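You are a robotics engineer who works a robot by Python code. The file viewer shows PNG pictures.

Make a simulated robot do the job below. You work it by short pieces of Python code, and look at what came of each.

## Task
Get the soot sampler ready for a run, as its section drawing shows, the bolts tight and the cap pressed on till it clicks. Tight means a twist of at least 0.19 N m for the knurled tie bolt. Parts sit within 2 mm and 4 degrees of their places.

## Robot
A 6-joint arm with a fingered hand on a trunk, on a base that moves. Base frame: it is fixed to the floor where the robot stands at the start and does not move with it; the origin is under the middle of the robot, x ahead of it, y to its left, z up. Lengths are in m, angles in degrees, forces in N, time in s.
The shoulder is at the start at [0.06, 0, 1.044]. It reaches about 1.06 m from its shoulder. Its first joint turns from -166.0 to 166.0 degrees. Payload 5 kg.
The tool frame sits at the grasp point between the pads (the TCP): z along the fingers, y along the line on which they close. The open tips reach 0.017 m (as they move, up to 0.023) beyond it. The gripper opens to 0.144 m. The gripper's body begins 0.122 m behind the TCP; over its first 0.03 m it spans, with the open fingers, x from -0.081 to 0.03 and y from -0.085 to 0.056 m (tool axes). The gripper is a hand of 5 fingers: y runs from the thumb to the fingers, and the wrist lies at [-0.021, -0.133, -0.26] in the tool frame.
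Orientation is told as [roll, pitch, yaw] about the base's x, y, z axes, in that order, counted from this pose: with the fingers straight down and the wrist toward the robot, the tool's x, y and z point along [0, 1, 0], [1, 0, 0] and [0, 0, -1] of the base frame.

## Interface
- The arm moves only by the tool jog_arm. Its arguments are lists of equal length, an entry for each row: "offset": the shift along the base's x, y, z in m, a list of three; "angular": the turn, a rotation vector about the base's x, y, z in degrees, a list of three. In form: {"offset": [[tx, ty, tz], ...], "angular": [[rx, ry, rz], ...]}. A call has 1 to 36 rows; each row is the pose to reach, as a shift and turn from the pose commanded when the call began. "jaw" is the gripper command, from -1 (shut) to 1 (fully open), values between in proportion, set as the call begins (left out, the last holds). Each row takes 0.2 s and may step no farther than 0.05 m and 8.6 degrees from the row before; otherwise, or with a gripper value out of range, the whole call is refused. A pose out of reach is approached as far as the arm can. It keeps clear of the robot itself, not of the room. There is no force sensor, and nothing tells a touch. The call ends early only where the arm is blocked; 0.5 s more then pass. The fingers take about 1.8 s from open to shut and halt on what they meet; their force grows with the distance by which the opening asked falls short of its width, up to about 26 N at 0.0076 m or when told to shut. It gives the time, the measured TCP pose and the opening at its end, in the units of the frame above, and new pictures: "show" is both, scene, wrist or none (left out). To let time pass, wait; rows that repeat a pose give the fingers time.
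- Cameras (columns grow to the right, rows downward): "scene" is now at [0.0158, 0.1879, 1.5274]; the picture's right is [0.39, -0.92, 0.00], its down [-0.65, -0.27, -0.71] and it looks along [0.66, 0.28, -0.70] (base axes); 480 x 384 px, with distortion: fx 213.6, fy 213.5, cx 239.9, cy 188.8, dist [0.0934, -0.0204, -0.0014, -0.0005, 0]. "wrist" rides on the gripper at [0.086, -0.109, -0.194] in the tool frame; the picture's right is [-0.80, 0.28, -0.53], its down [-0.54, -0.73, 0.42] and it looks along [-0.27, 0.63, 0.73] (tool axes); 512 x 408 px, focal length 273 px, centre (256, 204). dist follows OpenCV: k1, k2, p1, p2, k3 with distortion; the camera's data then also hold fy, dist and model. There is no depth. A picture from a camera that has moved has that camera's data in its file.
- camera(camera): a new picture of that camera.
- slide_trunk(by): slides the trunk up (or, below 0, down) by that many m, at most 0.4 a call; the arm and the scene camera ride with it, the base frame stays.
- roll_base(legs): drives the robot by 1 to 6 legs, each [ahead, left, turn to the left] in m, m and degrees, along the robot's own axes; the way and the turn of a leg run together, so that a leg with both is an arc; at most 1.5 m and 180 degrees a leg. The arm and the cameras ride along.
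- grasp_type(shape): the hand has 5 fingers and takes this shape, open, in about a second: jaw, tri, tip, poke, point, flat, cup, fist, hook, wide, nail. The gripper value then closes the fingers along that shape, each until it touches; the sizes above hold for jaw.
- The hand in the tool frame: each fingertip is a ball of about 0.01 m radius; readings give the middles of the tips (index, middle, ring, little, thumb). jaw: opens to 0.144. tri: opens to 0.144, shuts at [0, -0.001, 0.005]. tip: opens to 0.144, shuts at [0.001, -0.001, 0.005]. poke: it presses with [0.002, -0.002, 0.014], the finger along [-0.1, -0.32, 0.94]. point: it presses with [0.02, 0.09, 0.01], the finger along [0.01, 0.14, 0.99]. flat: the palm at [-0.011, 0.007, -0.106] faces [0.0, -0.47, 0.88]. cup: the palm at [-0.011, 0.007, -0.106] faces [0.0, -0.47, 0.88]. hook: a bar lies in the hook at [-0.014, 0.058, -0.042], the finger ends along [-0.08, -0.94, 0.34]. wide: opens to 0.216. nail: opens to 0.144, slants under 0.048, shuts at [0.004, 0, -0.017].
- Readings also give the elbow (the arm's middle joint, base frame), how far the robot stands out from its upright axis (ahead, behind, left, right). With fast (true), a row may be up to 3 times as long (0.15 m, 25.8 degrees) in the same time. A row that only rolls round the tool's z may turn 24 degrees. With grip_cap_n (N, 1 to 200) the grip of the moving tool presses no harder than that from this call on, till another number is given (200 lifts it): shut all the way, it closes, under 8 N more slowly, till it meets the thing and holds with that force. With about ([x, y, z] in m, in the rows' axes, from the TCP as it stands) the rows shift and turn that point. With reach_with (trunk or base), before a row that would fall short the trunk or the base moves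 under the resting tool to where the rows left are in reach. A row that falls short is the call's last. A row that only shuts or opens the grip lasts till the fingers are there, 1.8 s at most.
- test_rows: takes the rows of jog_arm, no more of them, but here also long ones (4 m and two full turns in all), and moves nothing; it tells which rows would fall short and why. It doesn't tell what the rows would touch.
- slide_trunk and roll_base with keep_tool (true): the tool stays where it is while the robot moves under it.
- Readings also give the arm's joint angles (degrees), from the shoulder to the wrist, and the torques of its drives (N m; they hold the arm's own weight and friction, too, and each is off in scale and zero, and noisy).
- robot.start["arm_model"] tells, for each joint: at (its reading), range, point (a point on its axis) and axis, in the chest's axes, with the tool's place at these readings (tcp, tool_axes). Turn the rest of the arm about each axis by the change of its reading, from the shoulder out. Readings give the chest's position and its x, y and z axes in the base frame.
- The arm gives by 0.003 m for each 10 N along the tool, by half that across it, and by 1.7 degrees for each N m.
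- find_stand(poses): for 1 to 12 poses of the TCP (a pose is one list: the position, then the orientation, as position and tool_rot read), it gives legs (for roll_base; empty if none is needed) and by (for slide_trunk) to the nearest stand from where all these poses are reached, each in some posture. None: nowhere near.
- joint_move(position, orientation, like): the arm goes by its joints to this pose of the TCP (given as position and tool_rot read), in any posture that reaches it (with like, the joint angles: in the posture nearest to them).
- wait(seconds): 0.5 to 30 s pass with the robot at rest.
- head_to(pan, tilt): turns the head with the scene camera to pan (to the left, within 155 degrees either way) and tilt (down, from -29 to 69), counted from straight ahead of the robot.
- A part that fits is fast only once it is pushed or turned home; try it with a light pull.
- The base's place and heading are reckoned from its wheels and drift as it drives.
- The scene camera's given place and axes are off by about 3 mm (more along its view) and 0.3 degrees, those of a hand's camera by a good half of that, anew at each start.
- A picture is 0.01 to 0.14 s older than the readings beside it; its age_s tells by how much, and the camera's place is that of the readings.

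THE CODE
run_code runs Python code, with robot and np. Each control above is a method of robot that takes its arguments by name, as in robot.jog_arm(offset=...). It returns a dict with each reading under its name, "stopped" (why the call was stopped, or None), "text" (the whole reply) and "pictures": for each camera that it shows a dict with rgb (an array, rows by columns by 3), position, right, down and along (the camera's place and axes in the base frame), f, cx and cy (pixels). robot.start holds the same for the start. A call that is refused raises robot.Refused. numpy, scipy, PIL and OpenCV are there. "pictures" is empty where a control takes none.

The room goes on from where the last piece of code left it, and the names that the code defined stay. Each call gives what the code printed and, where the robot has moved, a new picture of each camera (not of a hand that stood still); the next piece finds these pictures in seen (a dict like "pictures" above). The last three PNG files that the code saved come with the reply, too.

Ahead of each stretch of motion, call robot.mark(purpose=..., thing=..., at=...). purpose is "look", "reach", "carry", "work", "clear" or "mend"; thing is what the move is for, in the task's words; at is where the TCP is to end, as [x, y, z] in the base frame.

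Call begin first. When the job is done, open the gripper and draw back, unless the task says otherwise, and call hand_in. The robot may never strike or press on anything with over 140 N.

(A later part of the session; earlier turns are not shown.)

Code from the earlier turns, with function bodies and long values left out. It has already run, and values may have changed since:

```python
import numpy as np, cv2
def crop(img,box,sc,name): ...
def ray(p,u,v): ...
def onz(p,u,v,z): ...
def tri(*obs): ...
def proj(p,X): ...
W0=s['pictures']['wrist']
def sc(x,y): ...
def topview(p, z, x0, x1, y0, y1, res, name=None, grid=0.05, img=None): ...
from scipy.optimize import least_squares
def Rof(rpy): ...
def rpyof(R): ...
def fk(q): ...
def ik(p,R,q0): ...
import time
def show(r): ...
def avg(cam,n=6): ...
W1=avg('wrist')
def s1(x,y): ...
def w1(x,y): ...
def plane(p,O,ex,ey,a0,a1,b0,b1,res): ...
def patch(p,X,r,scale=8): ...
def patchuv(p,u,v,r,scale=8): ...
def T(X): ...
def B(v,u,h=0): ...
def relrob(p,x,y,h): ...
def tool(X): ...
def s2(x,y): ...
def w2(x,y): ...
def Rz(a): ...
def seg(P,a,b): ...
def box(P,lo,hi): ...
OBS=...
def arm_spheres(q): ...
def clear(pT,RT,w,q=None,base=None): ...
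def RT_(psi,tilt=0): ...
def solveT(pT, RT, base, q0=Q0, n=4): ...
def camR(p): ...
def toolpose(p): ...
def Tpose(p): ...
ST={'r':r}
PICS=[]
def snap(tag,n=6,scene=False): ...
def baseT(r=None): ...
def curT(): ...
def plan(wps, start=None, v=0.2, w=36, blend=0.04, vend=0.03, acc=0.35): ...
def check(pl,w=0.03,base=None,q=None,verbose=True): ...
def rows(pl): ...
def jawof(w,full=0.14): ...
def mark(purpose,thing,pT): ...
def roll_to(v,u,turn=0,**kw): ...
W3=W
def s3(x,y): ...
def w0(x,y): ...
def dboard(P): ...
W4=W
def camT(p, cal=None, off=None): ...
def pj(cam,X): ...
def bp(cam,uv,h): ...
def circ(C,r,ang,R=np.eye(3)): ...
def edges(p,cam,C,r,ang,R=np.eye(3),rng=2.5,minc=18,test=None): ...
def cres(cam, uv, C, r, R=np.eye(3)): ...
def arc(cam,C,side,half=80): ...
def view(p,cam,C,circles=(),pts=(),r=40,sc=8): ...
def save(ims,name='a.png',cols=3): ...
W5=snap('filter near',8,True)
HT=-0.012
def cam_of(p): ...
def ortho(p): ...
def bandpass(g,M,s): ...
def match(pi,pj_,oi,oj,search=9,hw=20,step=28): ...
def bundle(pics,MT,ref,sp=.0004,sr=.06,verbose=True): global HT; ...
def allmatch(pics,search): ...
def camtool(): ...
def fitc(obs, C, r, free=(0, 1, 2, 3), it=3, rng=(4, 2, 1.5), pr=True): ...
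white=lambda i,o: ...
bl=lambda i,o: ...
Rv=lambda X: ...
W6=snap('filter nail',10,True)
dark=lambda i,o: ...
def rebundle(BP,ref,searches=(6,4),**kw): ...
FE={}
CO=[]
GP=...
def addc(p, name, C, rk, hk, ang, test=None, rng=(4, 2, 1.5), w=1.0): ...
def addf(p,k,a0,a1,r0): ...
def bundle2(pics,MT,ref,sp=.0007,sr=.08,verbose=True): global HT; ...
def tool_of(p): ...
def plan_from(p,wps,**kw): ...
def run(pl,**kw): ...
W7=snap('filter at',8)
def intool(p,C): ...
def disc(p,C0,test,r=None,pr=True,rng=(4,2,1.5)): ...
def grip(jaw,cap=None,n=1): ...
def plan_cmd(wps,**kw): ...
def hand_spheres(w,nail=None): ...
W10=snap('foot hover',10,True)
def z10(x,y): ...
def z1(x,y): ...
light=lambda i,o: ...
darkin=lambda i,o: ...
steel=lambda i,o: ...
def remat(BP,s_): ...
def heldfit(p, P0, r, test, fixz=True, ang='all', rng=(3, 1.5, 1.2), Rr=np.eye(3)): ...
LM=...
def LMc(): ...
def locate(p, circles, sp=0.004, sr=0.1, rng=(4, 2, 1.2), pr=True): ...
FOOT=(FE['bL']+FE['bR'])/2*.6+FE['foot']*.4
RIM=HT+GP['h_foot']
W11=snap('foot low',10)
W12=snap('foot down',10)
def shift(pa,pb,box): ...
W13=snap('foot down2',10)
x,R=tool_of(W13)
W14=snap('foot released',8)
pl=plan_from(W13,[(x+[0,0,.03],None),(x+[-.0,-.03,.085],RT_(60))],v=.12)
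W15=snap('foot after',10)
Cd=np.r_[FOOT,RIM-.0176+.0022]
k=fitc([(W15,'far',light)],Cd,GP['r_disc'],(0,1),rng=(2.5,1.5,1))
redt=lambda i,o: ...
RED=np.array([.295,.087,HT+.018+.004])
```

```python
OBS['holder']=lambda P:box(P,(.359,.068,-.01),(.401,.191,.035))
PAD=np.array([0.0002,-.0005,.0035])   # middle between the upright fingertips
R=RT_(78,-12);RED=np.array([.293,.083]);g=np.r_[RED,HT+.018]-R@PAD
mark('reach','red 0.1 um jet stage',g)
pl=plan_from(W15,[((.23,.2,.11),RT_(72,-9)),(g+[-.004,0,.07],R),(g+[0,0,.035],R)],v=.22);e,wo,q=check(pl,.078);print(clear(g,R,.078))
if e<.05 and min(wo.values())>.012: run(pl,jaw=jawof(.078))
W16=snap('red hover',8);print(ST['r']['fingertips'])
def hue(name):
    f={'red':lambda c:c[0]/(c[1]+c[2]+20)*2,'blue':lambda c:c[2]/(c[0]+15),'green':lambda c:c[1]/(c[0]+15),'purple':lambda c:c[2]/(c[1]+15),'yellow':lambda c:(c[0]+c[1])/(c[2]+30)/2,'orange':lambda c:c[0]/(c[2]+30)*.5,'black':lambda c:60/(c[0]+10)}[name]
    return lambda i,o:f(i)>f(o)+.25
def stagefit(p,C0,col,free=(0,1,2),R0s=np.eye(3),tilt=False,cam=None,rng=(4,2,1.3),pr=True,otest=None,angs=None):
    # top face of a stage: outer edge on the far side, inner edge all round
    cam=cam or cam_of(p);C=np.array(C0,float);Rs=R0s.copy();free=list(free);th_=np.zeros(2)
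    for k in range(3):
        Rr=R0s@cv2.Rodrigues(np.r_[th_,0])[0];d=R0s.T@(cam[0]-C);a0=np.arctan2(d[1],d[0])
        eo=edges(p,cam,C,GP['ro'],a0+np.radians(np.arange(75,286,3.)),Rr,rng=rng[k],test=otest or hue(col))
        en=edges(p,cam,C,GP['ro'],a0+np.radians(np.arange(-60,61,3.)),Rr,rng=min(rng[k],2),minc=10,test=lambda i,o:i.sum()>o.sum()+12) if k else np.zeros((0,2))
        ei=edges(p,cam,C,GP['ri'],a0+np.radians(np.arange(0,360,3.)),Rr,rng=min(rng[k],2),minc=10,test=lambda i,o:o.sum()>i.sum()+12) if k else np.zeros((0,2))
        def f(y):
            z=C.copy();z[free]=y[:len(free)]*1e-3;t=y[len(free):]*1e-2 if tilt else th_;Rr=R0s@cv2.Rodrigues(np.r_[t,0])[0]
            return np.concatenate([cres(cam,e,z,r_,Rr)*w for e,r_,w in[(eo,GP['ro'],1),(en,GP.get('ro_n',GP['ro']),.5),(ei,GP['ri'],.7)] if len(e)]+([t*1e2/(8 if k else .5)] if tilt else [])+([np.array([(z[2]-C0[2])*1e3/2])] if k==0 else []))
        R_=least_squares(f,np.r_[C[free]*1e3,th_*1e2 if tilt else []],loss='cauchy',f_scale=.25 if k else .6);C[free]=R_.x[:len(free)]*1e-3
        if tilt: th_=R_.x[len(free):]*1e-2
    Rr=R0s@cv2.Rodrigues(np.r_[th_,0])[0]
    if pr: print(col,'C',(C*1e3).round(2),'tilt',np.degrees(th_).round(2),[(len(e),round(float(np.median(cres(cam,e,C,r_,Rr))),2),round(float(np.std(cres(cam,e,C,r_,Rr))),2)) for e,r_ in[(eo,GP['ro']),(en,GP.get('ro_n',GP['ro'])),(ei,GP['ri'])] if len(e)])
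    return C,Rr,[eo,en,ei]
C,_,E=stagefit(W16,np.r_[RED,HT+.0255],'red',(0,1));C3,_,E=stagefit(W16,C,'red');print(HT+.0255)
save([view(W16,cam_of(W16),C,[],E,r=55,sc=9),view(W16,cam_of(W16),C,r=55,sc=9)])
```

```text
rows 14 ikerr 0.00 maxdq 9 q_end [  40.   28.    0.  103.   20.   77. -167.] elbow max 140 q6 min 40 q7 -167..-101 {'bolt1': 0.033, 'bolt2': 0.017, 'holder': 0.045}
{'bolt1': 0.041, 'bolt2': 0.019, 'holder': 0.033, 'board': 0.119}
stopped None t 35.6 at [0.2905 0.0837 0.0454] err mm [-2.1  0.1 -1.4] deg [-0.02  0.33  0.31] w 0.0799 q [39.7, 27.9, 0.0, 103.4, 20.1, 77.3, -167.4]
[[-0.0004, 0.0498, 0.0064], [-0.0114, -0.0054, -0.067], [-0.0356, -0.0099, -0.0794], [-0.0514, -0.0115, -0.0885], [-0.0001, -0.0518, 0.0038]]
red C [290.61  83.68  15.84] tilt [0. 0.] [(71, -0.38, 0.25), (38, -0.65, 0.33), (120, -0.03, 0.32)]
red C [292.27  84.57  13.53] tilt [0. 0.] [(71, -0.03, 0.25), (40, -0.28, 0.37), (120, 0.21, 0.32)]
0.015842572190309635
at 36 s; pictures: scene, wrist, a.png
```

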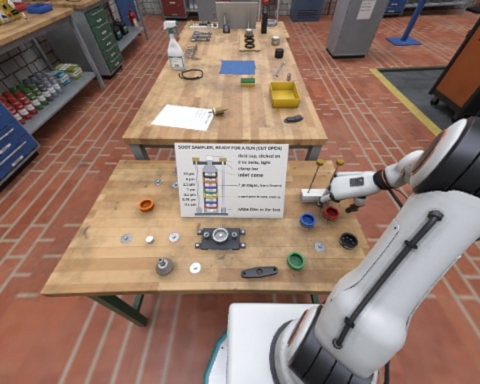

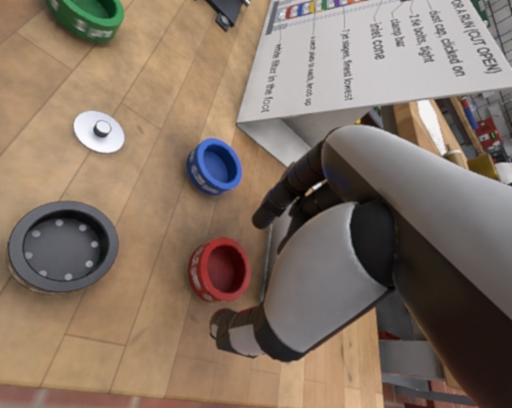

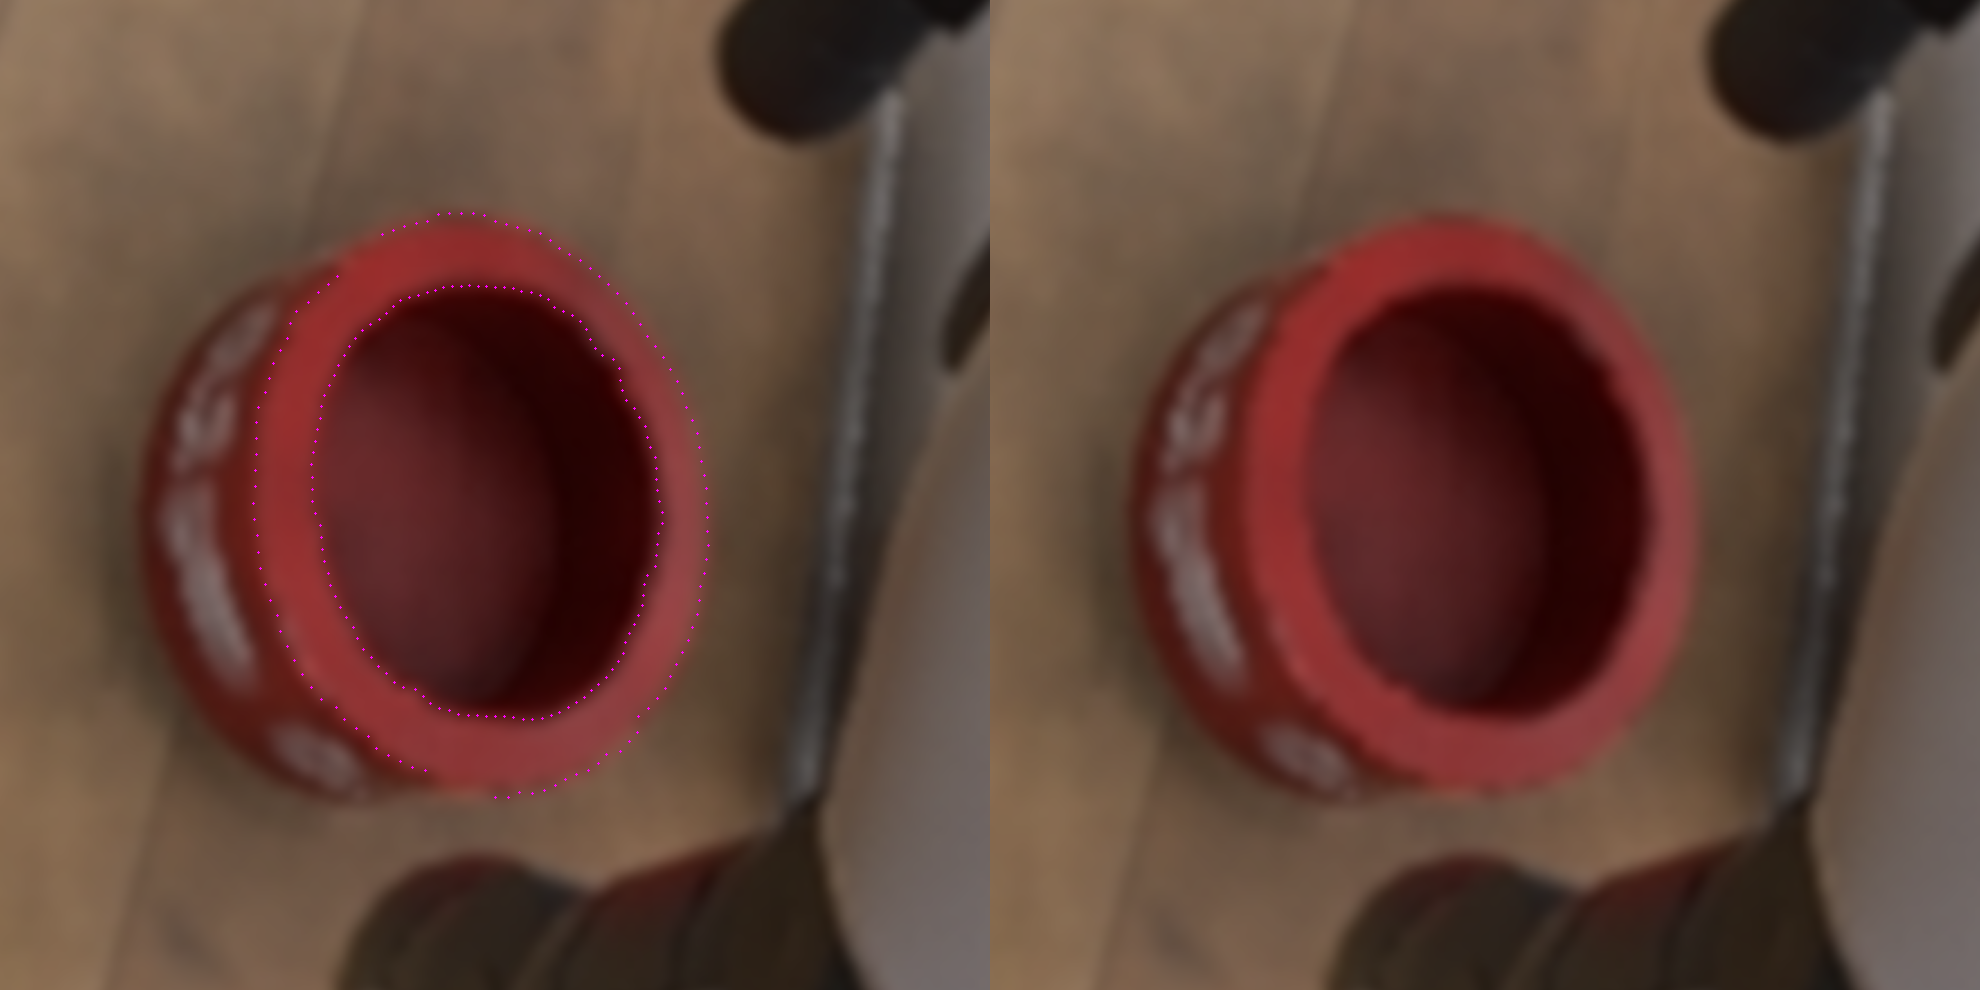

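```python
def addstage(p,name,C0,w=.6,otest=None):
    C,_,E=stagefit(p,np.r_[C0[:2],HT+GP['h_stage']],name,(0,1,2),otest=otest);FE.setdefault(name,C[:2].copy())
    e=np.vstack([E[0],E[1]]);CO.append((p,name,'ro','h_stage',e[::3],w));CO.append((p,name,'ri','h_stage',E[2][::4],w*.6));return C,E
CO[:]=[c for c in CO if c[1]!='blue']
GP['ro']=.0290
for p in(W3,W4,W5,W7,W16): addstage(p,'blue',FE['blue'])
addstage(W16,'red',C);addstage(W16,'black',bp(cam_of(W16),(63,245),HT+.0255)[0],otest=lambda i,o:(i[0]-i[2])<10 and (o[0]-o[2])>20)
addc(W16,'pE',bp(cam_of(W16),(99,132),HT+.0022)[0],'r_disc','h_disc','all',steel,w=.5)
for p in(W11,W15):
    for n,rk,hk in LM: addc(p,n,FE[n],rk,hk,'all',light,rng=(2,1.5,1.2),w=.8 if n[0]=='b' else .4)
    for n in('pD','pC'): addc(p,n,FE[n],'r_disc','h_disc','all',steel,w=.5)
addc(W15,'foot',FE['foot'],'ro_foot','h_foot','all',light,rng=(2,1.5,1.2))
GP['r_pl']=.0195;GP['h_pl']=.0022
CO[:]=[(c[0],c[1],'r_pl','h_pl',c[4],c[5]) if c[1] in('pB','pC','pD','pE') else c for c in CO]
BP=[W1,W3,W4,W5,W6,W7,W10,W11,W15,W16]
t0=time.time();MT=remat(BP,5);bundle2(BP,MT,1);print(time.time()-t0);print(FE)
```

```text
blue C [256.39 186.8   18.37] tilt [0. 0.] [(71, 0.03, 0.11), (41, -0.57, 0.13), (120, 0.05, 0.2)]
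blue C [257.78 185.38  18.53] tilt [0. 0.] [(71, -0.05, 0.32), (41, -0.53, 0.15), (120, 0.17, 0.26)]
blue C [256.7  186.13  16.46] tilt [0. 0.] [(48, 0.13, 0.25), (35, -0.58, 0.3), (92, 0.04, 0.49)]
blue C [255.84 187.67  14.67] tilt [0. 0.] [(51, 0.34, 0.32), (36, -0.2, 0.34), (107, -0.13, 0.34)]
blue C [257.03 188.61  13.05] tilt [0. 0.] [(71, 0.08, 0.13), (41, -0.1, 0.15), (120, -0.13, 0.2)]
red C [290.98  83.82  15.46] tilt [0. 0.] [(71, 0.03, 0.25), (41, -0.12, 0.41), (120, 0.03, 0.32)]
black C [167.99  56.22  18.92] tilt [0. 0.] [(70, -0.27, 0.35), (1, 0.79, 0.0), (113, 0.37, 0.52)]
pE r_disc [0.15   0.1595] r 19.28 70 sd 0.10
bL r_boss [0.1797 0.5804] r 9.22 70 sd 0.15
bR r_boss [0.1797 0.4771] r 9.37 37 sd 0.10
sFL r_scr [0.2075 0.6129] r 5.80 72 sd 0.20
sFR r_scr [0.2075 0.444 ] r 6.02 61 sd 0.19
sNL r_scr [0.1521 0.6133] r 5.90 72 sd 0.15
sNR r_scr [0.1519 0.444 ] r 5.87 55 sd 0.24
pD r_disc [0.0703 0.611 ] r 19.37 72 sd 0.10
pC r_disc [0.1898 0.711 ] r 19.56 66 sd 0.13
bL r_boss [0.1799 0.5804] r 9.39 72 sd 0.12
bR r_boss [0.1797 0.477 ] r 9.31 72 sd 0.10
sFL r_scr [0.2076 0.6132] r 5.95 72 sd 0.15
sFR r_scr [0.2077 0.4441] r 6.08 72 sd 0.16
sNL r_scr [0.152  0.6133] r 5.92 69 sd 0.14
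sNR r_scr [0.1519 0.4441] r 5.95 72 sd 0.19
pD r_disc [0.0704 0.6108] r 19.24 72 sd 0.11
pC r_disc [0.1895 0.7102] r 19.51 71 sd 0.15
foot ro_foot [0.1794 0.5285] r 28.73 68 sd 0.15
dp mm [-1.43  2.58  0.7 ] [0.58 0.56 1.04] dr mrad [ 1.08 -2.13  1.88] [0.62 0.71 1.24] HT -9.45 0.97
stands {0: array([ 0.8, -0.4,  1.1])}
{'h_boss': '36.13+-0.50', 'h_disc': '2.41+-0.30', 'h_foot': '37.00+-0.75', 'h_knob': '224.08+-0.35', 'h_pl': '2.54+-1.08', 'h_scr': '9.24+-0.60', 'h_stage': '26.34+-0.13', 'r_boss': '9.35+-0.03', 'r_disc': '19.80+-0.04', 'r_knob': '12.64+-0.06', 'r_pl': '19.21+-0.10', 'r_scr': '5.94+-0.03', 'ri': '22.32+-0.06', 'ri_foot': '22.38+-0.07', 'ro': '28.86+-0.05', 'ro_foot': '28.77+-0.08'}
wood 0.69 circ [0.4 0.3 0.4 0.4 0.3 0.4 0.7 1.1 0.6 0.7 0.4 0.2 0.2 0.6 0.6 0.6 0.5 0.4 0.4 0.4 0.5 0.3 0.3 0.2 0.4 0.6 0.4 0.5 0.5 0.7 0.8 0.5 0.9 0.5 0.7 0.7 0.5
 0.4 1.1 0.3 0.6 0.4 0.4 0.4 0.3 0.4 0.2 0.3 0.4 0.4 0.3 0.3 0.2 0.3 0.3 0.4 0.6] tips [-0.3 -0.4  0.1 -0.1]
fix sd [0.4436 0.2602 0.565  0.7302 1.0099 0.652 ]
20.157970190048218
{'filter': array([0.4625, 0.1594]), 'blue': array([0.2568, 0.1861]), 'k1': array([0.3774, 0.1618]), 'foot': array([0.1794, 0.528 ]), 'bL': array([0.18, 0.58]), 'bR': array([0.1801, 0.4767]), 'sFL': array([0.2077, 0.6127]), 'sFR': array([0.208 , 0.4437]), 'sNR': array([0.1523, 0.4437]), 'sNL': array([0.1521, 0.6126]), 'pD': array([0.0704, 0.609 ]), 'pC': array([0.1885, 0.7081]), 'pB': array([0.184 , 0.8829]), 'red': array([0.2917, 0.0836]), 'black': array([0.1692, 0.0572]), 'pE': array([0.151 , 0.1595])}
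at 36 s; pictures: none, as the robot has not moved
```

```python
FOOT=(FE['bL']+FE['bR'])/2*.6+FE['foot']*.4;RIM=HT+GP['h_foot'];print(FOOT,RIM)
R=RT_(78,-12);PAD=np.array([0,-.0005,.0045]);g=np.r_[FE['red'],HT+.0185]-R@PAD
pl=plan_from(W16,[(g+[0,0,.015],R),(g,R)],v=.07);check(pl,.078);run(pl)
Wa=snap('red at',8);Ca,_,E=stagefit(Wa,np.r_[FE['red'],HT+GP['h_stage']],'red');Pa=intool(Wa,Ca);print('top in tool',Pa*1e3,'pad rel',(tool_of(Wa)[0]+tool_of(Wa)[1]@PAD-Ca)*1e3)
d=tool_of(Wa)[0]+tool_of(Wa)[1]@PAD-Ca
if np.hypot(*d[:2])<.002:
    grip(-1,8)
    Wb=snap('red gripped',8);Cb,Rb,E=stagefit(Wb,Ca,'red',tilt=True);print('top in tool',intool(Wb,Cb)*1e3)
    mark('carry','red 0.1 um jet stage',np.r_[FOOT,RIM+.014])
    pl=plan_cmd([(ST['cmd'][0]+[-.004,0,.04],None)],v=.08);run(pl)
    Wc=snap('red lifted',10);x,Rt=tool_of(Wc);Cc,Rc,E=stagefit(Wc,x+Rt@intool(Wb,Cb),'red',tilt=True);print('top in tool',intool(Wc,Cc)*1e3,ST['r']['fingertips'])
    save([view(p,camtool(),np.zeros(3),r=60,sc=5) for p in(Wa,Wb)]+[view(Wc,camtool(),np.zeros(3),[],E,r=60,sc=5)])
```

```text
[0.1798 0.5282] 0.027554768501453608
rows 3 ikerr 0.00 maxdq 2 q_end [  40.   31.    0.  104.   23.   74. -169.] elbow max 104 q6 min 74 q7 -169..-168 {'bolt1': 0.041, 'bolt2': 0.02, 'holder': 0.036}
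stopped None t 36.6 at [0.291  0.0837 0.0106] err mm [ 0.2 -0.6 -2.8] deg [-0.13 -0.07 -0.22] w 0.0799 q [39.8, 30.8, 0.0, 104.6, 23.4, 73.2, -169.2]
red C [292.04  82.94  14.2 ] tilt [0. 0.] [(45, 0.1, 0.38), (41, 0.18, 0.5), (120, -0.06, 0.41)]
top in tool [-1.8719 -0.5854 -3.2648] pad rel [-0.1837  0.1107 -7.9848]
grip None 40.3 0.0 [0.0045, 0.0079, -0.0151] [-0.0114, -0.0054, -0.067] [0.0029, -0.0103, -0.0172]
red C [292.74  80.97  16.2 ] tilt [ 0.63 -1.92] [(9, -0.0, 0.12), (16, 0.04, 0.48), (54, -0.01, 0.4)]
top in tool [-2.4445 -3.1024 -2.8597]
stopped None t 41.6 at [0.2876 0.0844 0.0521] err mm [ 0.7  0.  -1.3] deg [-0.03 -0.18 -0.2 ] w 0.0 q [40.0, 26.4, 0.0, 104.7, 20.7, 77.1, -167.5]
red C [291.4   82.2   50.78] tilt [1.05 2.  ] [(1, 0.23, 0.0), (48, 0.01, 0.61)]
top in tool [-3.7942 -1.3097  2.1807] [[0.0054, 0.0062, -0.0164], [-0.0122, -0.0031, -0.0826], [-0.0362, -0.0071, -0.0924], [-0.0531, -0.0083, -0.1005], [0.0032, -0.01, -0.0176]]
at 42 s; pictures: scene, wrist, a.png
```

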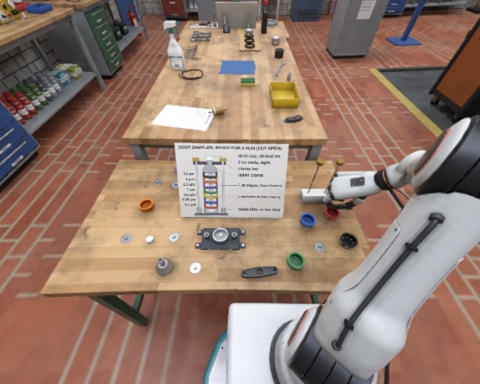

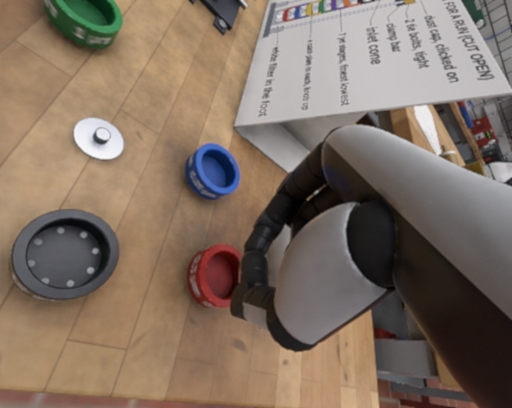

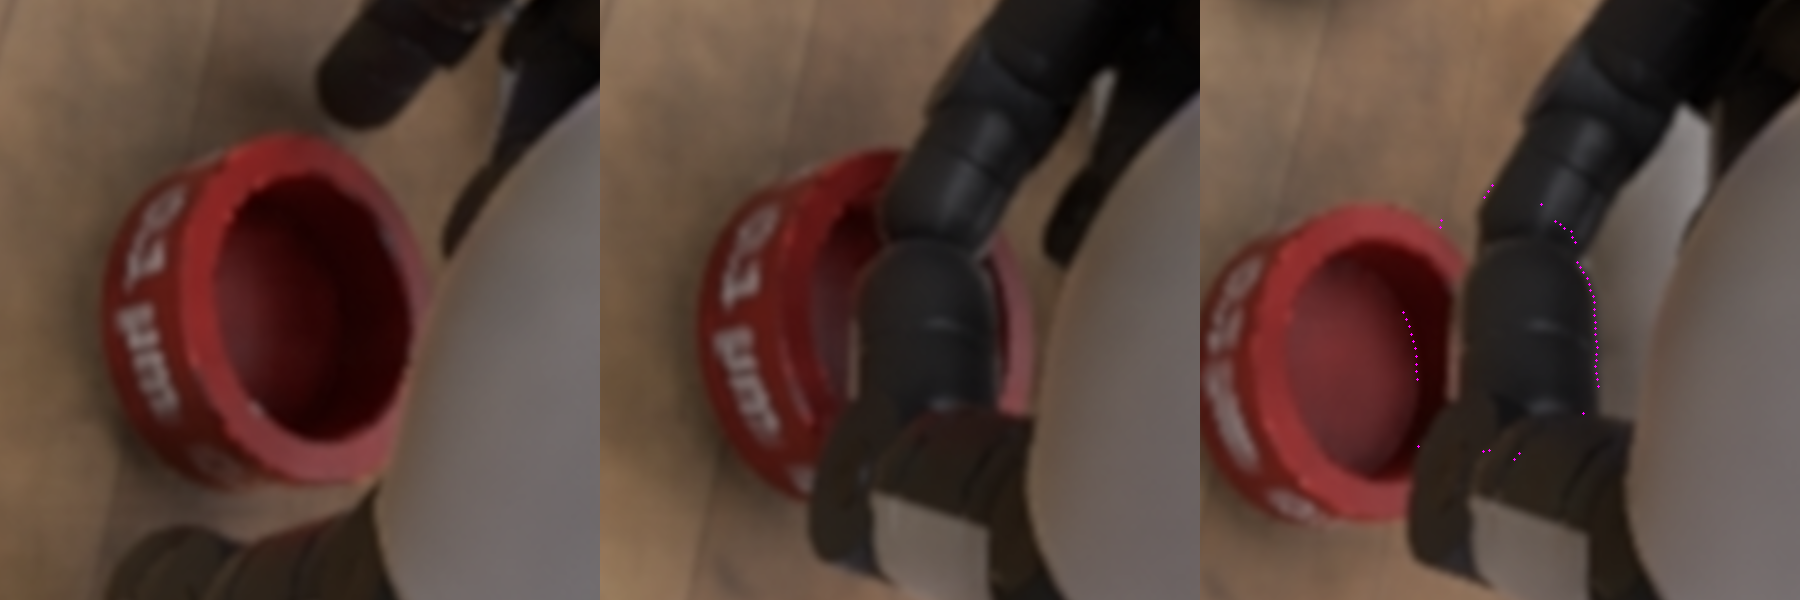

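```python
del PICS[-2:]
mark('mend','red 0.1 um jet stage',g)
def shape(s_):
    r=robot.grasp_type(shape=s_);ST['r']=r;ST['shape']=s_;print('shape',s_,r['stopped'],r['clock'],r['fingertips'])
shape('tip')
Wa=snap('red hover2',8)
C,_,E=stagefit(Wa,np.r_[FE['red']+[0,-.002],HT+GP['h_stage']],'red',(0,1),rng=(6,2,1.3));C3,_,E=stagefit(Wa,C,'red');print(HT+GP['h_stage'])
save([view(Wa,cam_of(Wa),C,[],E,r=55,sc=7)])
```

```text
shape tip None 42.5 [[-0.0004, 0.0772, 0.0052], [-0.0118, -0.0045, -0.069], [-0.0343, -0.0091, -0.0824], [-0.0507, -0.0111, -0.0903], [0.0003, -0.0797, 0.0042]]
red C [291.78  80.61  16.89] tilt [0. 0.] [(71, 0.05, 0.16), (41, -0.14, 0.24), (120, -0.11, 0.33)]
red C [291.9   80.67  16.72] tilt [0. 0.] [(71, 0.07, 0.16), (41, -0.11, 0.24), (120, -0.1, 0.33)]
0.01689413542397534
at 44 s; pictures: scene, wrist, a.png
```

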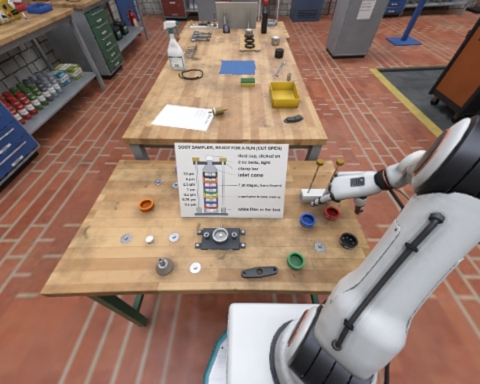

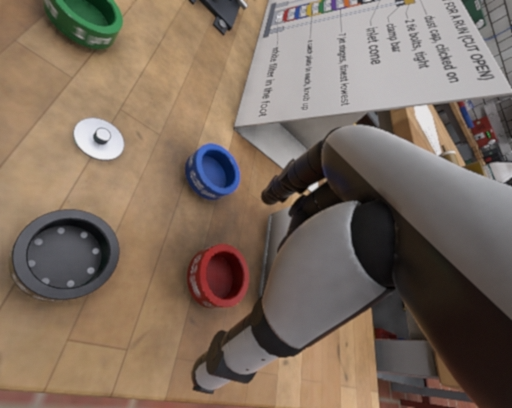

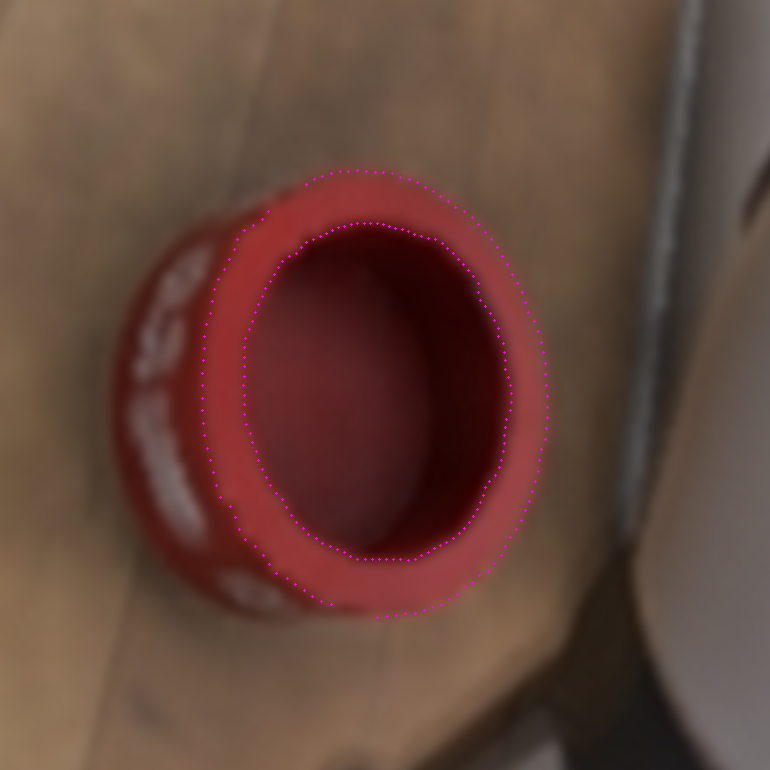

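```python
R=RT_(78,-12);g=np.r_[C[:2],HT+.017]-R@PAD
pl=plan_from(Wa,[(g+[0,0,.02],R),(g,R)],v=.05);check(pl,.1);run(pl,jaw=jawof(.074))
Wa=snap('red at',8);Ca,_,E=stagefit(Wa,C,'red');Pa=intool(Wa,Ca);print('top in tool',Pa*1e3,'pad rel',(tool_of(Wa)[0]+tool_of(Wa)[1]@PAD-Ca)*1e3,ST['r']['fingertips'])
d=tool_of(Wa)[0]+tool_of(Wa)[1]@PAD-Ca
if np.hypot(*d[:2])<.002:
    grip(-1,10)
    Wb=snap('red gripped',8);Cb,Rb,E=stagefit(Wb,Ca,'red',tilt=True);print('top in tool',intool(Wb,Cb)*1e3)
    mark('carry','red 0.1 um jet stage',np.r_[FOOT,RIM+.014])
    if ST['r']['grip_width']>.045:
        pl=plan_cmd([(ST['cmd'][0]+[-.004,0,.04],None)],v=.08);run(pl)
        Wc=snap('red lifted',10);x,Rt=tool_of(Wc);Cc,Rc,E=stagefit(Wc,x+Rt@intool(Wb,Cb),'red',tilt=True);print('top in tool',intool(Wc,Cc)*1e3,ST['r']['fingertips'])
        save([view(p,camtool(),np.zeros(3),r=60,sc=5) for p in(Wa,Wb)]+[view(Wc,camtool(),np.zeros(3),[],E,r=60,sc=5)])
```

```text
rows 5 ikerr 0.00 maxdq 1 q_end [  40.   31.    0.  104.   23.   74. -169.] elbow max 104 q6 min 74 q7 -169..-168 {'bolt1': 0.043, 'bolt2': 0.02, 'holder': 0.034}
stopped None t 47.3 at [0.2912 0.0814 0.0126] err mm [0.2 0.1 0.6] deg [ 0.06 -0.06  0.31] w 0.0769 q [40.0, 31.3, 0.0, 103.7, 22.6, 74.1, -169.5]
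red C [292.59  81.63  15.36] tilt [0. 0.] [(43, 0.01, 0.39), (40, 0.22, 0.6), (120, -0.07, 0.42)]
top in tool [-1.8603  0.5299 -2.4697] pad rel [-0.5637 -0.9262 -7.2057] [[0.0013, 0.0483, 0.0057], [-0.0119, -0.0052, -0.0665], [-0.0348, -0.0097, -0.0793], [-0.0519, -0.0117, -0.0881], [0.0003, -0.0497, 0.0048]]
grip None 49.0 0.0506 [-0.0001, 0.0335, 0.0062] [-0.0115, -0.0049, -0.075] [0.0001, -0.0381, 0.0035]
red C [295.82  83.21  10.18] tilt [2.9  0.45] [(37, -0.06, 0.21), (41, 0.33, 0.34), (93, -0.07, 0.56)]
top in tool [-3.8498  2.1756  2.8691]
stopped None t 50.1 at [0.2873 0.0815 0.0522] err mm [0.4 0.2 0.2] deg [ 0.01 -0.06  0.34] w 0.0502 q [40.2, 26.9, 0.0, 104.0, 19.8, 78.0, -167.9]
red C [288.49  79.91  55.7 ] tilt [-0.75 -0.23] [(48, -0.02, 0.56), (36, 0.29, 0.55), (105, -0.1, 0.45)]
top in tool [-2.1598 -1.3164 -3.1297] [[-0.0001, 0.0335, 0.0062], [-0.0135, -0.0033, -0.0833], [-0.0365, -0.0053, -0.093], [-0.0523, -0.0077, -0.1008], [0.0001, -0.0381, 0.0035]]
at 50 s; pictures: scene, wrist, a.png
```

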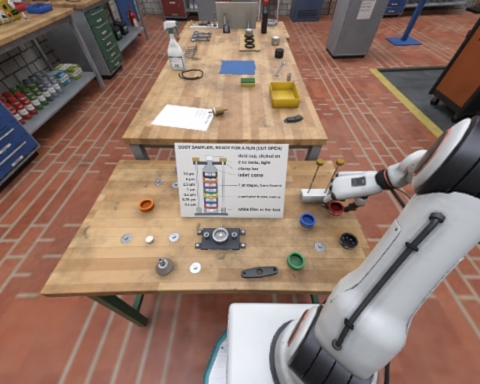

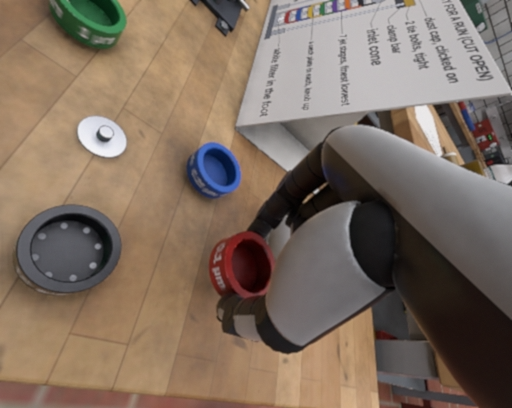

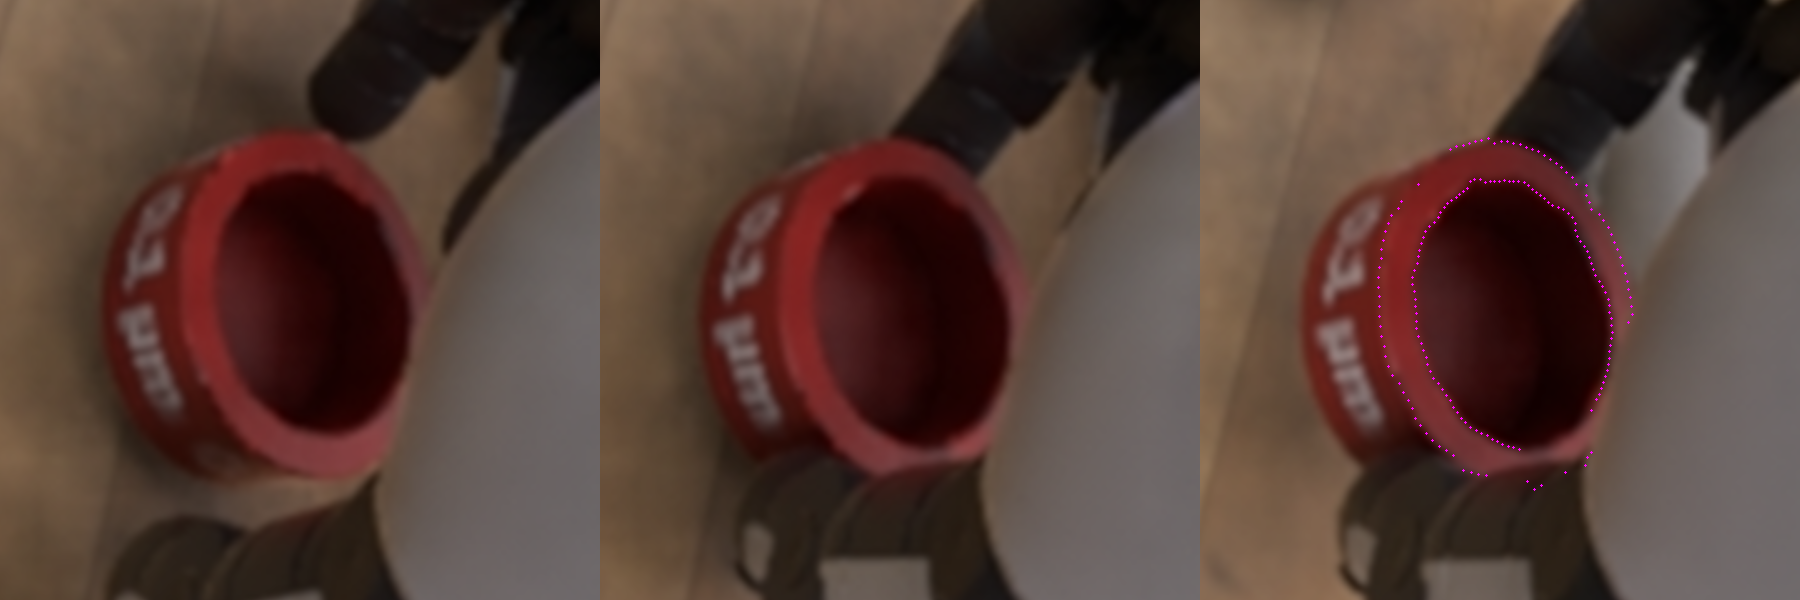

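```python
GP['pitch']=.0217
def heldstage(p,P0,Rs0,col,sz=.0007,st=1.5,pr=True,otest=None,rng=(3,1.6,1.2),bottom=True):
    # stage in the tool frame; Rs0: its axes (z up) in the tool frame. Only arcs that the hand leaves free are used.
    ct=camtool();x=np.zeros(5);H=otest or hue(col)
    def pose(x): Rr=Rs0@cv2.Rodrigues(np.r_[x[3:]*np.pi/180,0])[0];return P0+Rs0@x[:3]*1e-3+ (Rr[:,2]-Rs0[:,2])*.009,Rr
    for k in range(3):
        C,Rr=pose(x);d=Rr.T@(ct[0]-C);a0=np.arctan2(d[1],d[0]);A=lambda a,b:a0+np.radians(np.arange(a,b,3.));Cb=C-Rr[:,2]*GP['pitch']
        ok=lambda e:e[(e[:,1]<291)&~((e[:,0]>268)&(e[:,1]>250))] if len(e) else e
        E=[(ok(edges(p,ct,C,GP['ro'],A(-65,66),Rr,rng=rng[k],minc=8,test=lambda i,o:i.sum()>o.sum()+10)),0,GP['ro']-.0001,.6),
           (ok(edges(p,ct,C,GP['ro'],A(80,281),Rr,rng=rng[k],minc=10,test=H)),0,GP['ro'],1),
           (ok(edges(p,ct,C,GP['ri'],A(0,360),Rr,rng=min(rng[k],2),minc=8,test=lambda i,o:o.sum()>i.sum()+10)),0,GP['ri'],.5),
           (ok(edges(p,ct,Cb,GP['ro'],A(-80,81),Rr,rng=rng[k],minc=10,test=H)) if bottom else np.zeros((0,2)),GP['pitch'],GP['ro'],1)]
        sg=[.8,.35,.3][k];rob=lambda e:np.sign(e)*np.sqrt(2*np.log1p(e*e/2))
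        def f(x,raw=False):
            C,Rr=pose(x);L=[cres(ct,e,C-Rr[:,2]*h,r_,Rr) if len(e) else np.zeros(0) for e,h,r_,w in E]
            if raw: return L
            return np.concatenate([rob(l/sg)*e[3]*.45 for l,e in zip(L,E)]+[[x[2]/(sz*1e3)],x[3:]/st])
        x=least_squares(f,x).x
    C,Rr=pose(x)
    if pr: print('held top',(C*1e3).round(2),'d',x.round(2),[(len(l),round(float(np.median(l)),2),round(float(l.std()),2)) for l in f(x,True) if len(l)])
    return C,Rr,[e[0] for e in E]
Rpick=RT_(78,-12);Rs0=Rpick.T;P0=PAD+Rs0@[0,0,.009]+[0,-.0012,0]
for p in(Wa,Wb,Wc): Ph,Rh,E=heldstage(p,P0,Rs0,'red')
im=view(Wc,camtool(),np.zeros(3),[],E,r=60,sc=7)
R=RT_(66,-12);TOP=RIM
hov=np.r_[FOOT,TOP+GP['pitch']+.0045+.012]-R@Ph
pl=plan_cmd([((.25,.12,.11),RT_(75,-12)),((.185,.40,.12),R),(hov+[0,0,.04],R),(hov,R)],v=.22,blend=.05);e,wo,q=check(pl,.055)
if e<.05 and min(wo.values())>.012: run(pl)
Wd=snap('red over foot',10);El=locate(Wd,LMc());Ph2,Rh2,E=heldstage(Wd,P0,Rs0,'red')
x,Rt=tool_of(Wd);print('spigot - foot mm',(x+Rt@(Ph2-Rh2[:,2]*GP['h_stage'])-np.r_[FOOT,TOP])*1e3,'axis',Rt@Rh2[:,2])
save([im,view(Wd,cam_of(Wd),x,[(c[1],c[2]) for c in El]+[(np.r_[FOOT,TOP],GP['ro'])],E,r=60,sc=7)])
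```

```text
held top [-1.55  0.34 -3.27] d [ 0.42  1.85 -1.08 -1.02 -0.59] [(35, 0.45, 0.36), (28, -0.1, 0.4), (102, -0.11, 0.4), (38, -0.09, 0.26)]
held top [-1.81 -1.57 -3.78] d [ 0.19  0.04 -0.53 -0.49 -0.74] [(32, 0.25, 0.3), (28, -0.03, 0.33), (88, -0.02, 0.35), (37, -0.05, 0.13)]
held top [-2.17 -1.51 -3.7 ] d [ 0.58 -0.01 -0.53 -0.66 -0.82] [(29, 0.5, 0.44), (27, 0.04, 0.4), (81, -0.1, 0.4), (37, -0.04, 0.19)]
rows 16 ikerr 0.00 maxdq 9 q_end [ -24.   -6.    0.  145.   69.   19. -119.] elbow max 146 q6 min 19 q7 -167..-101 {'bolt1': 0.045, 'bolt2': 0.027}
stopped None t 54.4 at [0.1787 0.5304 0.0613] err mm [-0.5  0.3 -0.4] deg [0.07 0.25 0.13] w 0.0501 q [-23.6, -5.5, 0.0, 145.2, 69.3, 19.9, -119.7]
fix [ 0.6  -0.46  0.2   0.42 -0.98  0.54] [(72, 0.08), (52, 0.06), (72, 0.2), (72, 0.18), (72, 0.14), (72, 0.25)]
held top [-2.01 -2.22 -4.29] d [-0.1  -0.61  0.02 -0.42  0.8 ] [(23, 0.7, 0.61), (26, 0.05, 0.35), (83, -0.19, 0.39), (36, 0.13, 0.43)]
spigot - foot mm [-0.7276 -0.6592 12.395 ] axis [0.0185 0.0028 0.9998]
at 54 s; pictures: scene, wrist, a.png
```

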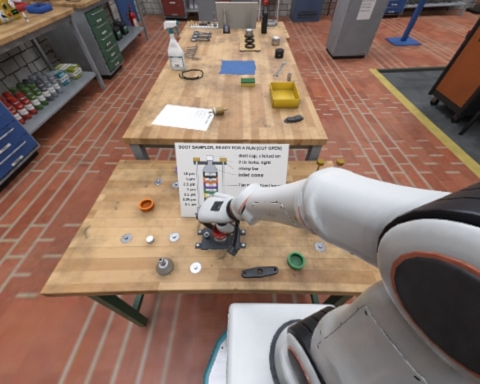

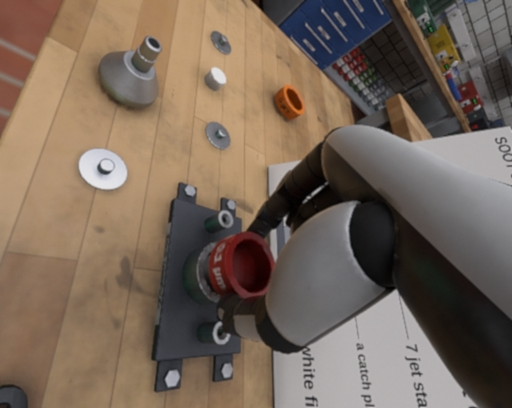

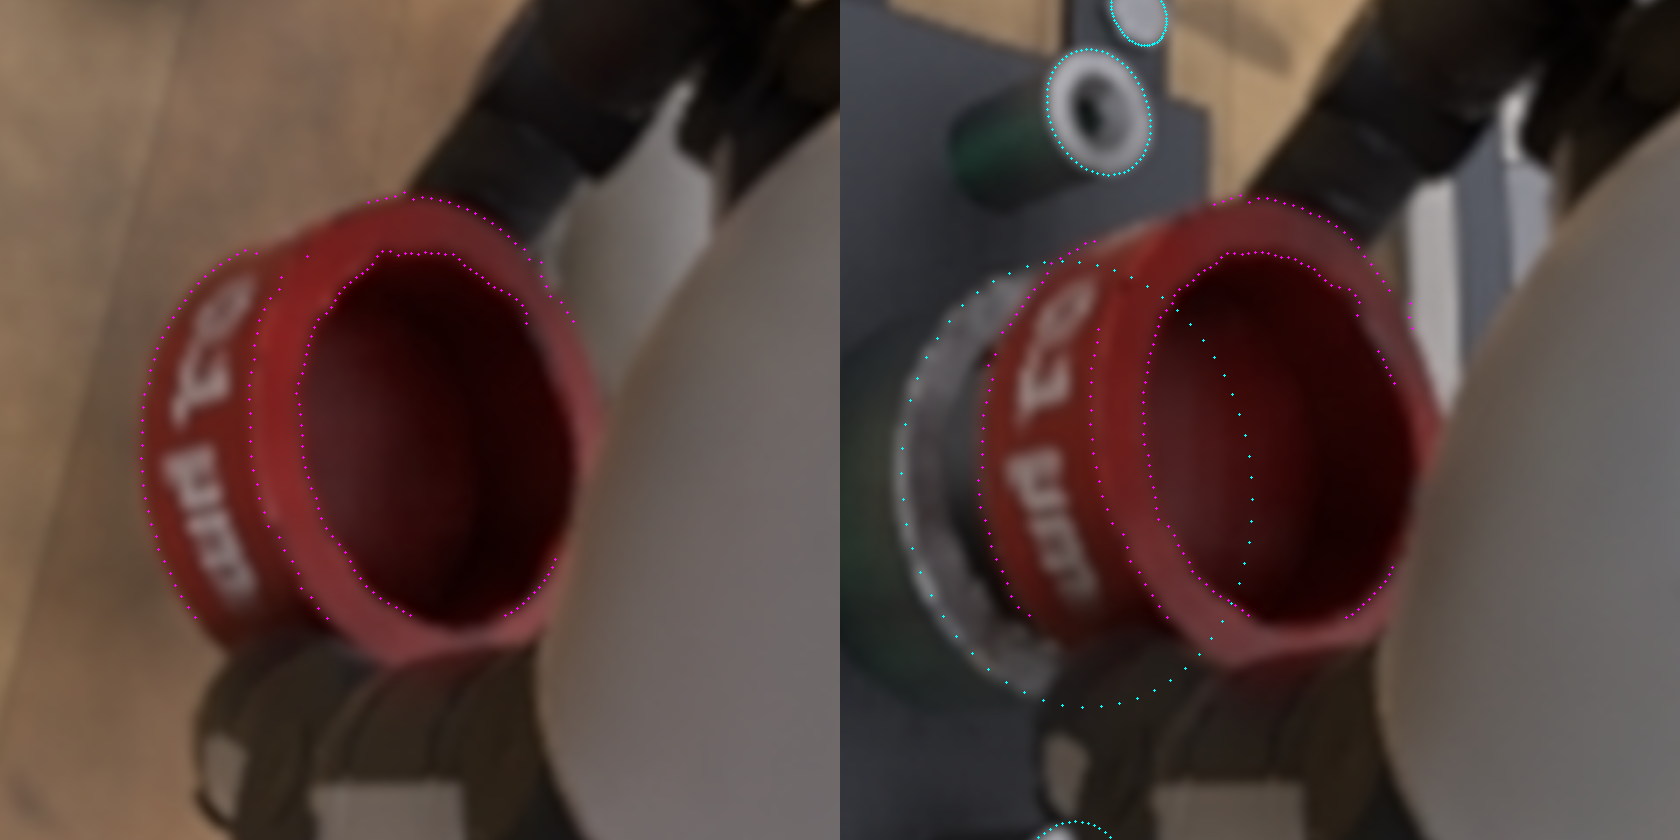

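```python
def spig(Ph,Rh): return Ph-Rh[:,2]*GP['h_stage']
SP=(spig(Ph,Rh)+spig(Ph2,Rh2))/2;print(spig(Ph,Rh)*1e3,spig(Ph2,Rh2)*1e3)
R=RT_(70,-12);tg=np.r_[FOOT,TOP+.001]-R@SP
pl=plan_from(Wd,[(tg+[0,0,.004],R),(tg,R)],v=.03);check(pl,.055);run(pl)
We=snap('red at mouth',10);El=locate(We,LMc());Ph3,Rh3,E=heldstage(We,P0,Rs0,'red')
x,Rt=tool_of(We);print('spigot - foot mm',(x+Rt@spig(Ph3,Rh3)-np.r_[FOOT,TOP])*1e3,(x+Rt@SP-np.r_[FOOT,TOP])*1e3,'axis',Rt@Rh3[:,2])
save([view(We,cam_of(We),x,[(c[1],c[2]) for c in El]+[(np.r_[FOOT,TOP],GP['ro'])],E,r=60,sc=7),view(We,cam_of(We),x,r=60,sc=7)])
```

```text
[ 2.8779 -1.7289 22.1544] [ 3.7764 -2.4905 21.4011]
rows 2 ikerr 0.00 maxdq 5 q_end [ -22.   -3.    0.  145.   72.   23. -129.] elbow max 145 q6 min 22 q7 -129..-125 {}
stopped None t 55.1 at [0.1797 0.532  0.051 ] err mm [0.4 1.3 0.5] deg [-0.17 -0.4  -0.26] w 0.0501 q [-22.7, -3.4, 0.0, 145.0, 73.0, 22.0, -128.6]
fix [ 0.12 -1.49  0.66 -0.64  0.52  0.41] [(72, 0.12), (47, 0.05), (67, 0.19), (72, 0.17), (68, 0.12), (72, 0.28)]
held top [-1.91 -2.17 -4.17] d [-0.25 -0.55 -0.12 -0.44  1.37] [(26, 0.83, 0.58), (27, 0.05, 0.29), (87, -0.27, 0.46), (37, 0.01, 0.5)]
spigot - foot mm [-0.3815 -0.3461  2.1511] [ 0.546  -0.2707  2.0221] axis [0.0182 0.0079 0.9998]
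at 55 s; pictures: scene, wrist, a.png
```

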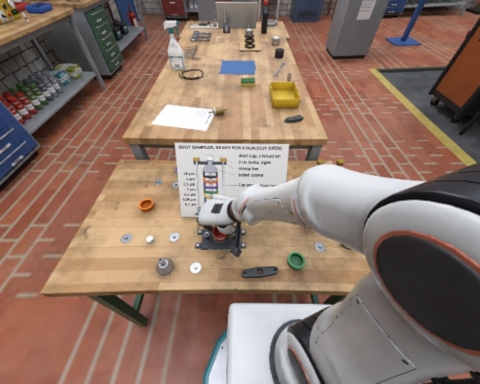

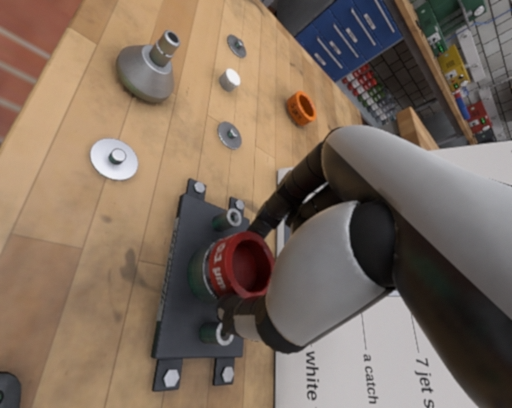

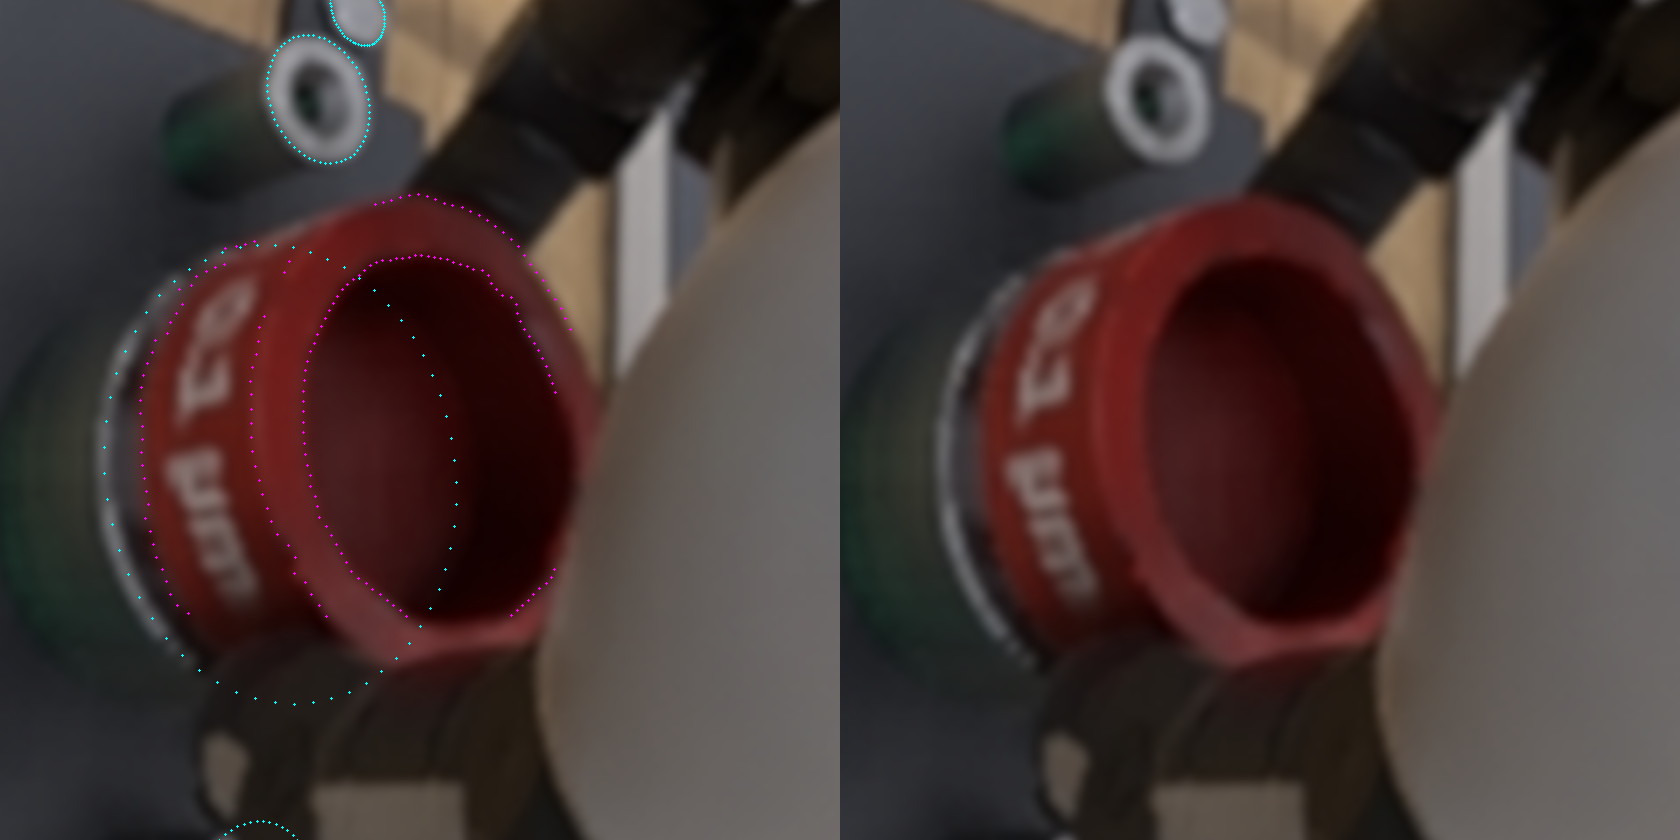

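```python
x,Rt=tool_of(We);pl=plan_from(We,[(x+[0,.0003,-.0074],None)],v=.015,vend=.015);run(pl)
Wf=snap('red seated',10);El=locate(Wf,LMc());Ph4,Rh4,E=heldstage(Wf,P0,Rs0,'red')
x,Rt=tool_of(Wf);print('spigot - foot mm',(x+Rt@spig(Ph4,Rh4)-np.r_[FOOT,TOP])*1e3,(x+Rt@SP-np.r_[FOOT,TOP])*1e3,'axis',Rt@Rh4[:,2],ST['r']['fingertips'],ST['r']['joint torques'],We['read']['joint torques'])
print('stage shift px',shift(We,Wf,(214,240,240,290)),shift(We,Wf,(236,234,268,250)),'thumb',shift(We,Wf,(222,300,262,330)))
save([view(p,camtool(),np.zeros(3),r=65,sc=6) for p in(We,Wf)])
```

```text
stopped None t 56.2 at [0.1796 0.5312 0.0436] err mm [-0.1  0.5 -0.5] deg [ 0.02  0.08 -0.13] w 0.0501 q [-22.7, -2.1, 0.0, 145.1, 77.3, 21.7, -132.9]
fix [ 0.73 -0.48  0.38 -0.7  -0.52  1.41] [(72, 0.12), (37, 0.06), (64, 0.22), (72, 0.18), (59, 0.12), (72, 0.27)]
held top [-2.74 -1.54 -3.6 ] d [ 1.09 -0.16 -0.51 -0.72 -0.55] [(27, 0.75, 0.5), (27, -0.01, 0.58), (75, -0.22, 0.4), (35, -0.09, 0.31)]
spigot - foot mm [ 2.1813  0.0455 -5.7488] [ 1.1632  0.1003 -5.5013] axis [-0.0134  0.0179  0.9998] [[-0.0001, 0.0335, 0.0062], [-0.0135, -0.0033, -0.0833], [-0.0365, -0.0053, -0.093], [-0.0523, -0.0077, -0.1008], [-0.0015, -0.0389, 0.0035]] [-0.05, -15.07, -0.46, -13.48, 0.78, 1.1, 0.1] [-0.64, -14.29, -0.52, -14.6, 0.86, 0.93, 0.08]
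stage shift px (array([0.29, 0.29]), 0.962) (array([0.06, 0.07]), 0.976) thumb (array([0.3 , 0.16]), 0.992)
at 56 s; pictures: scene, wrist, a.png
```

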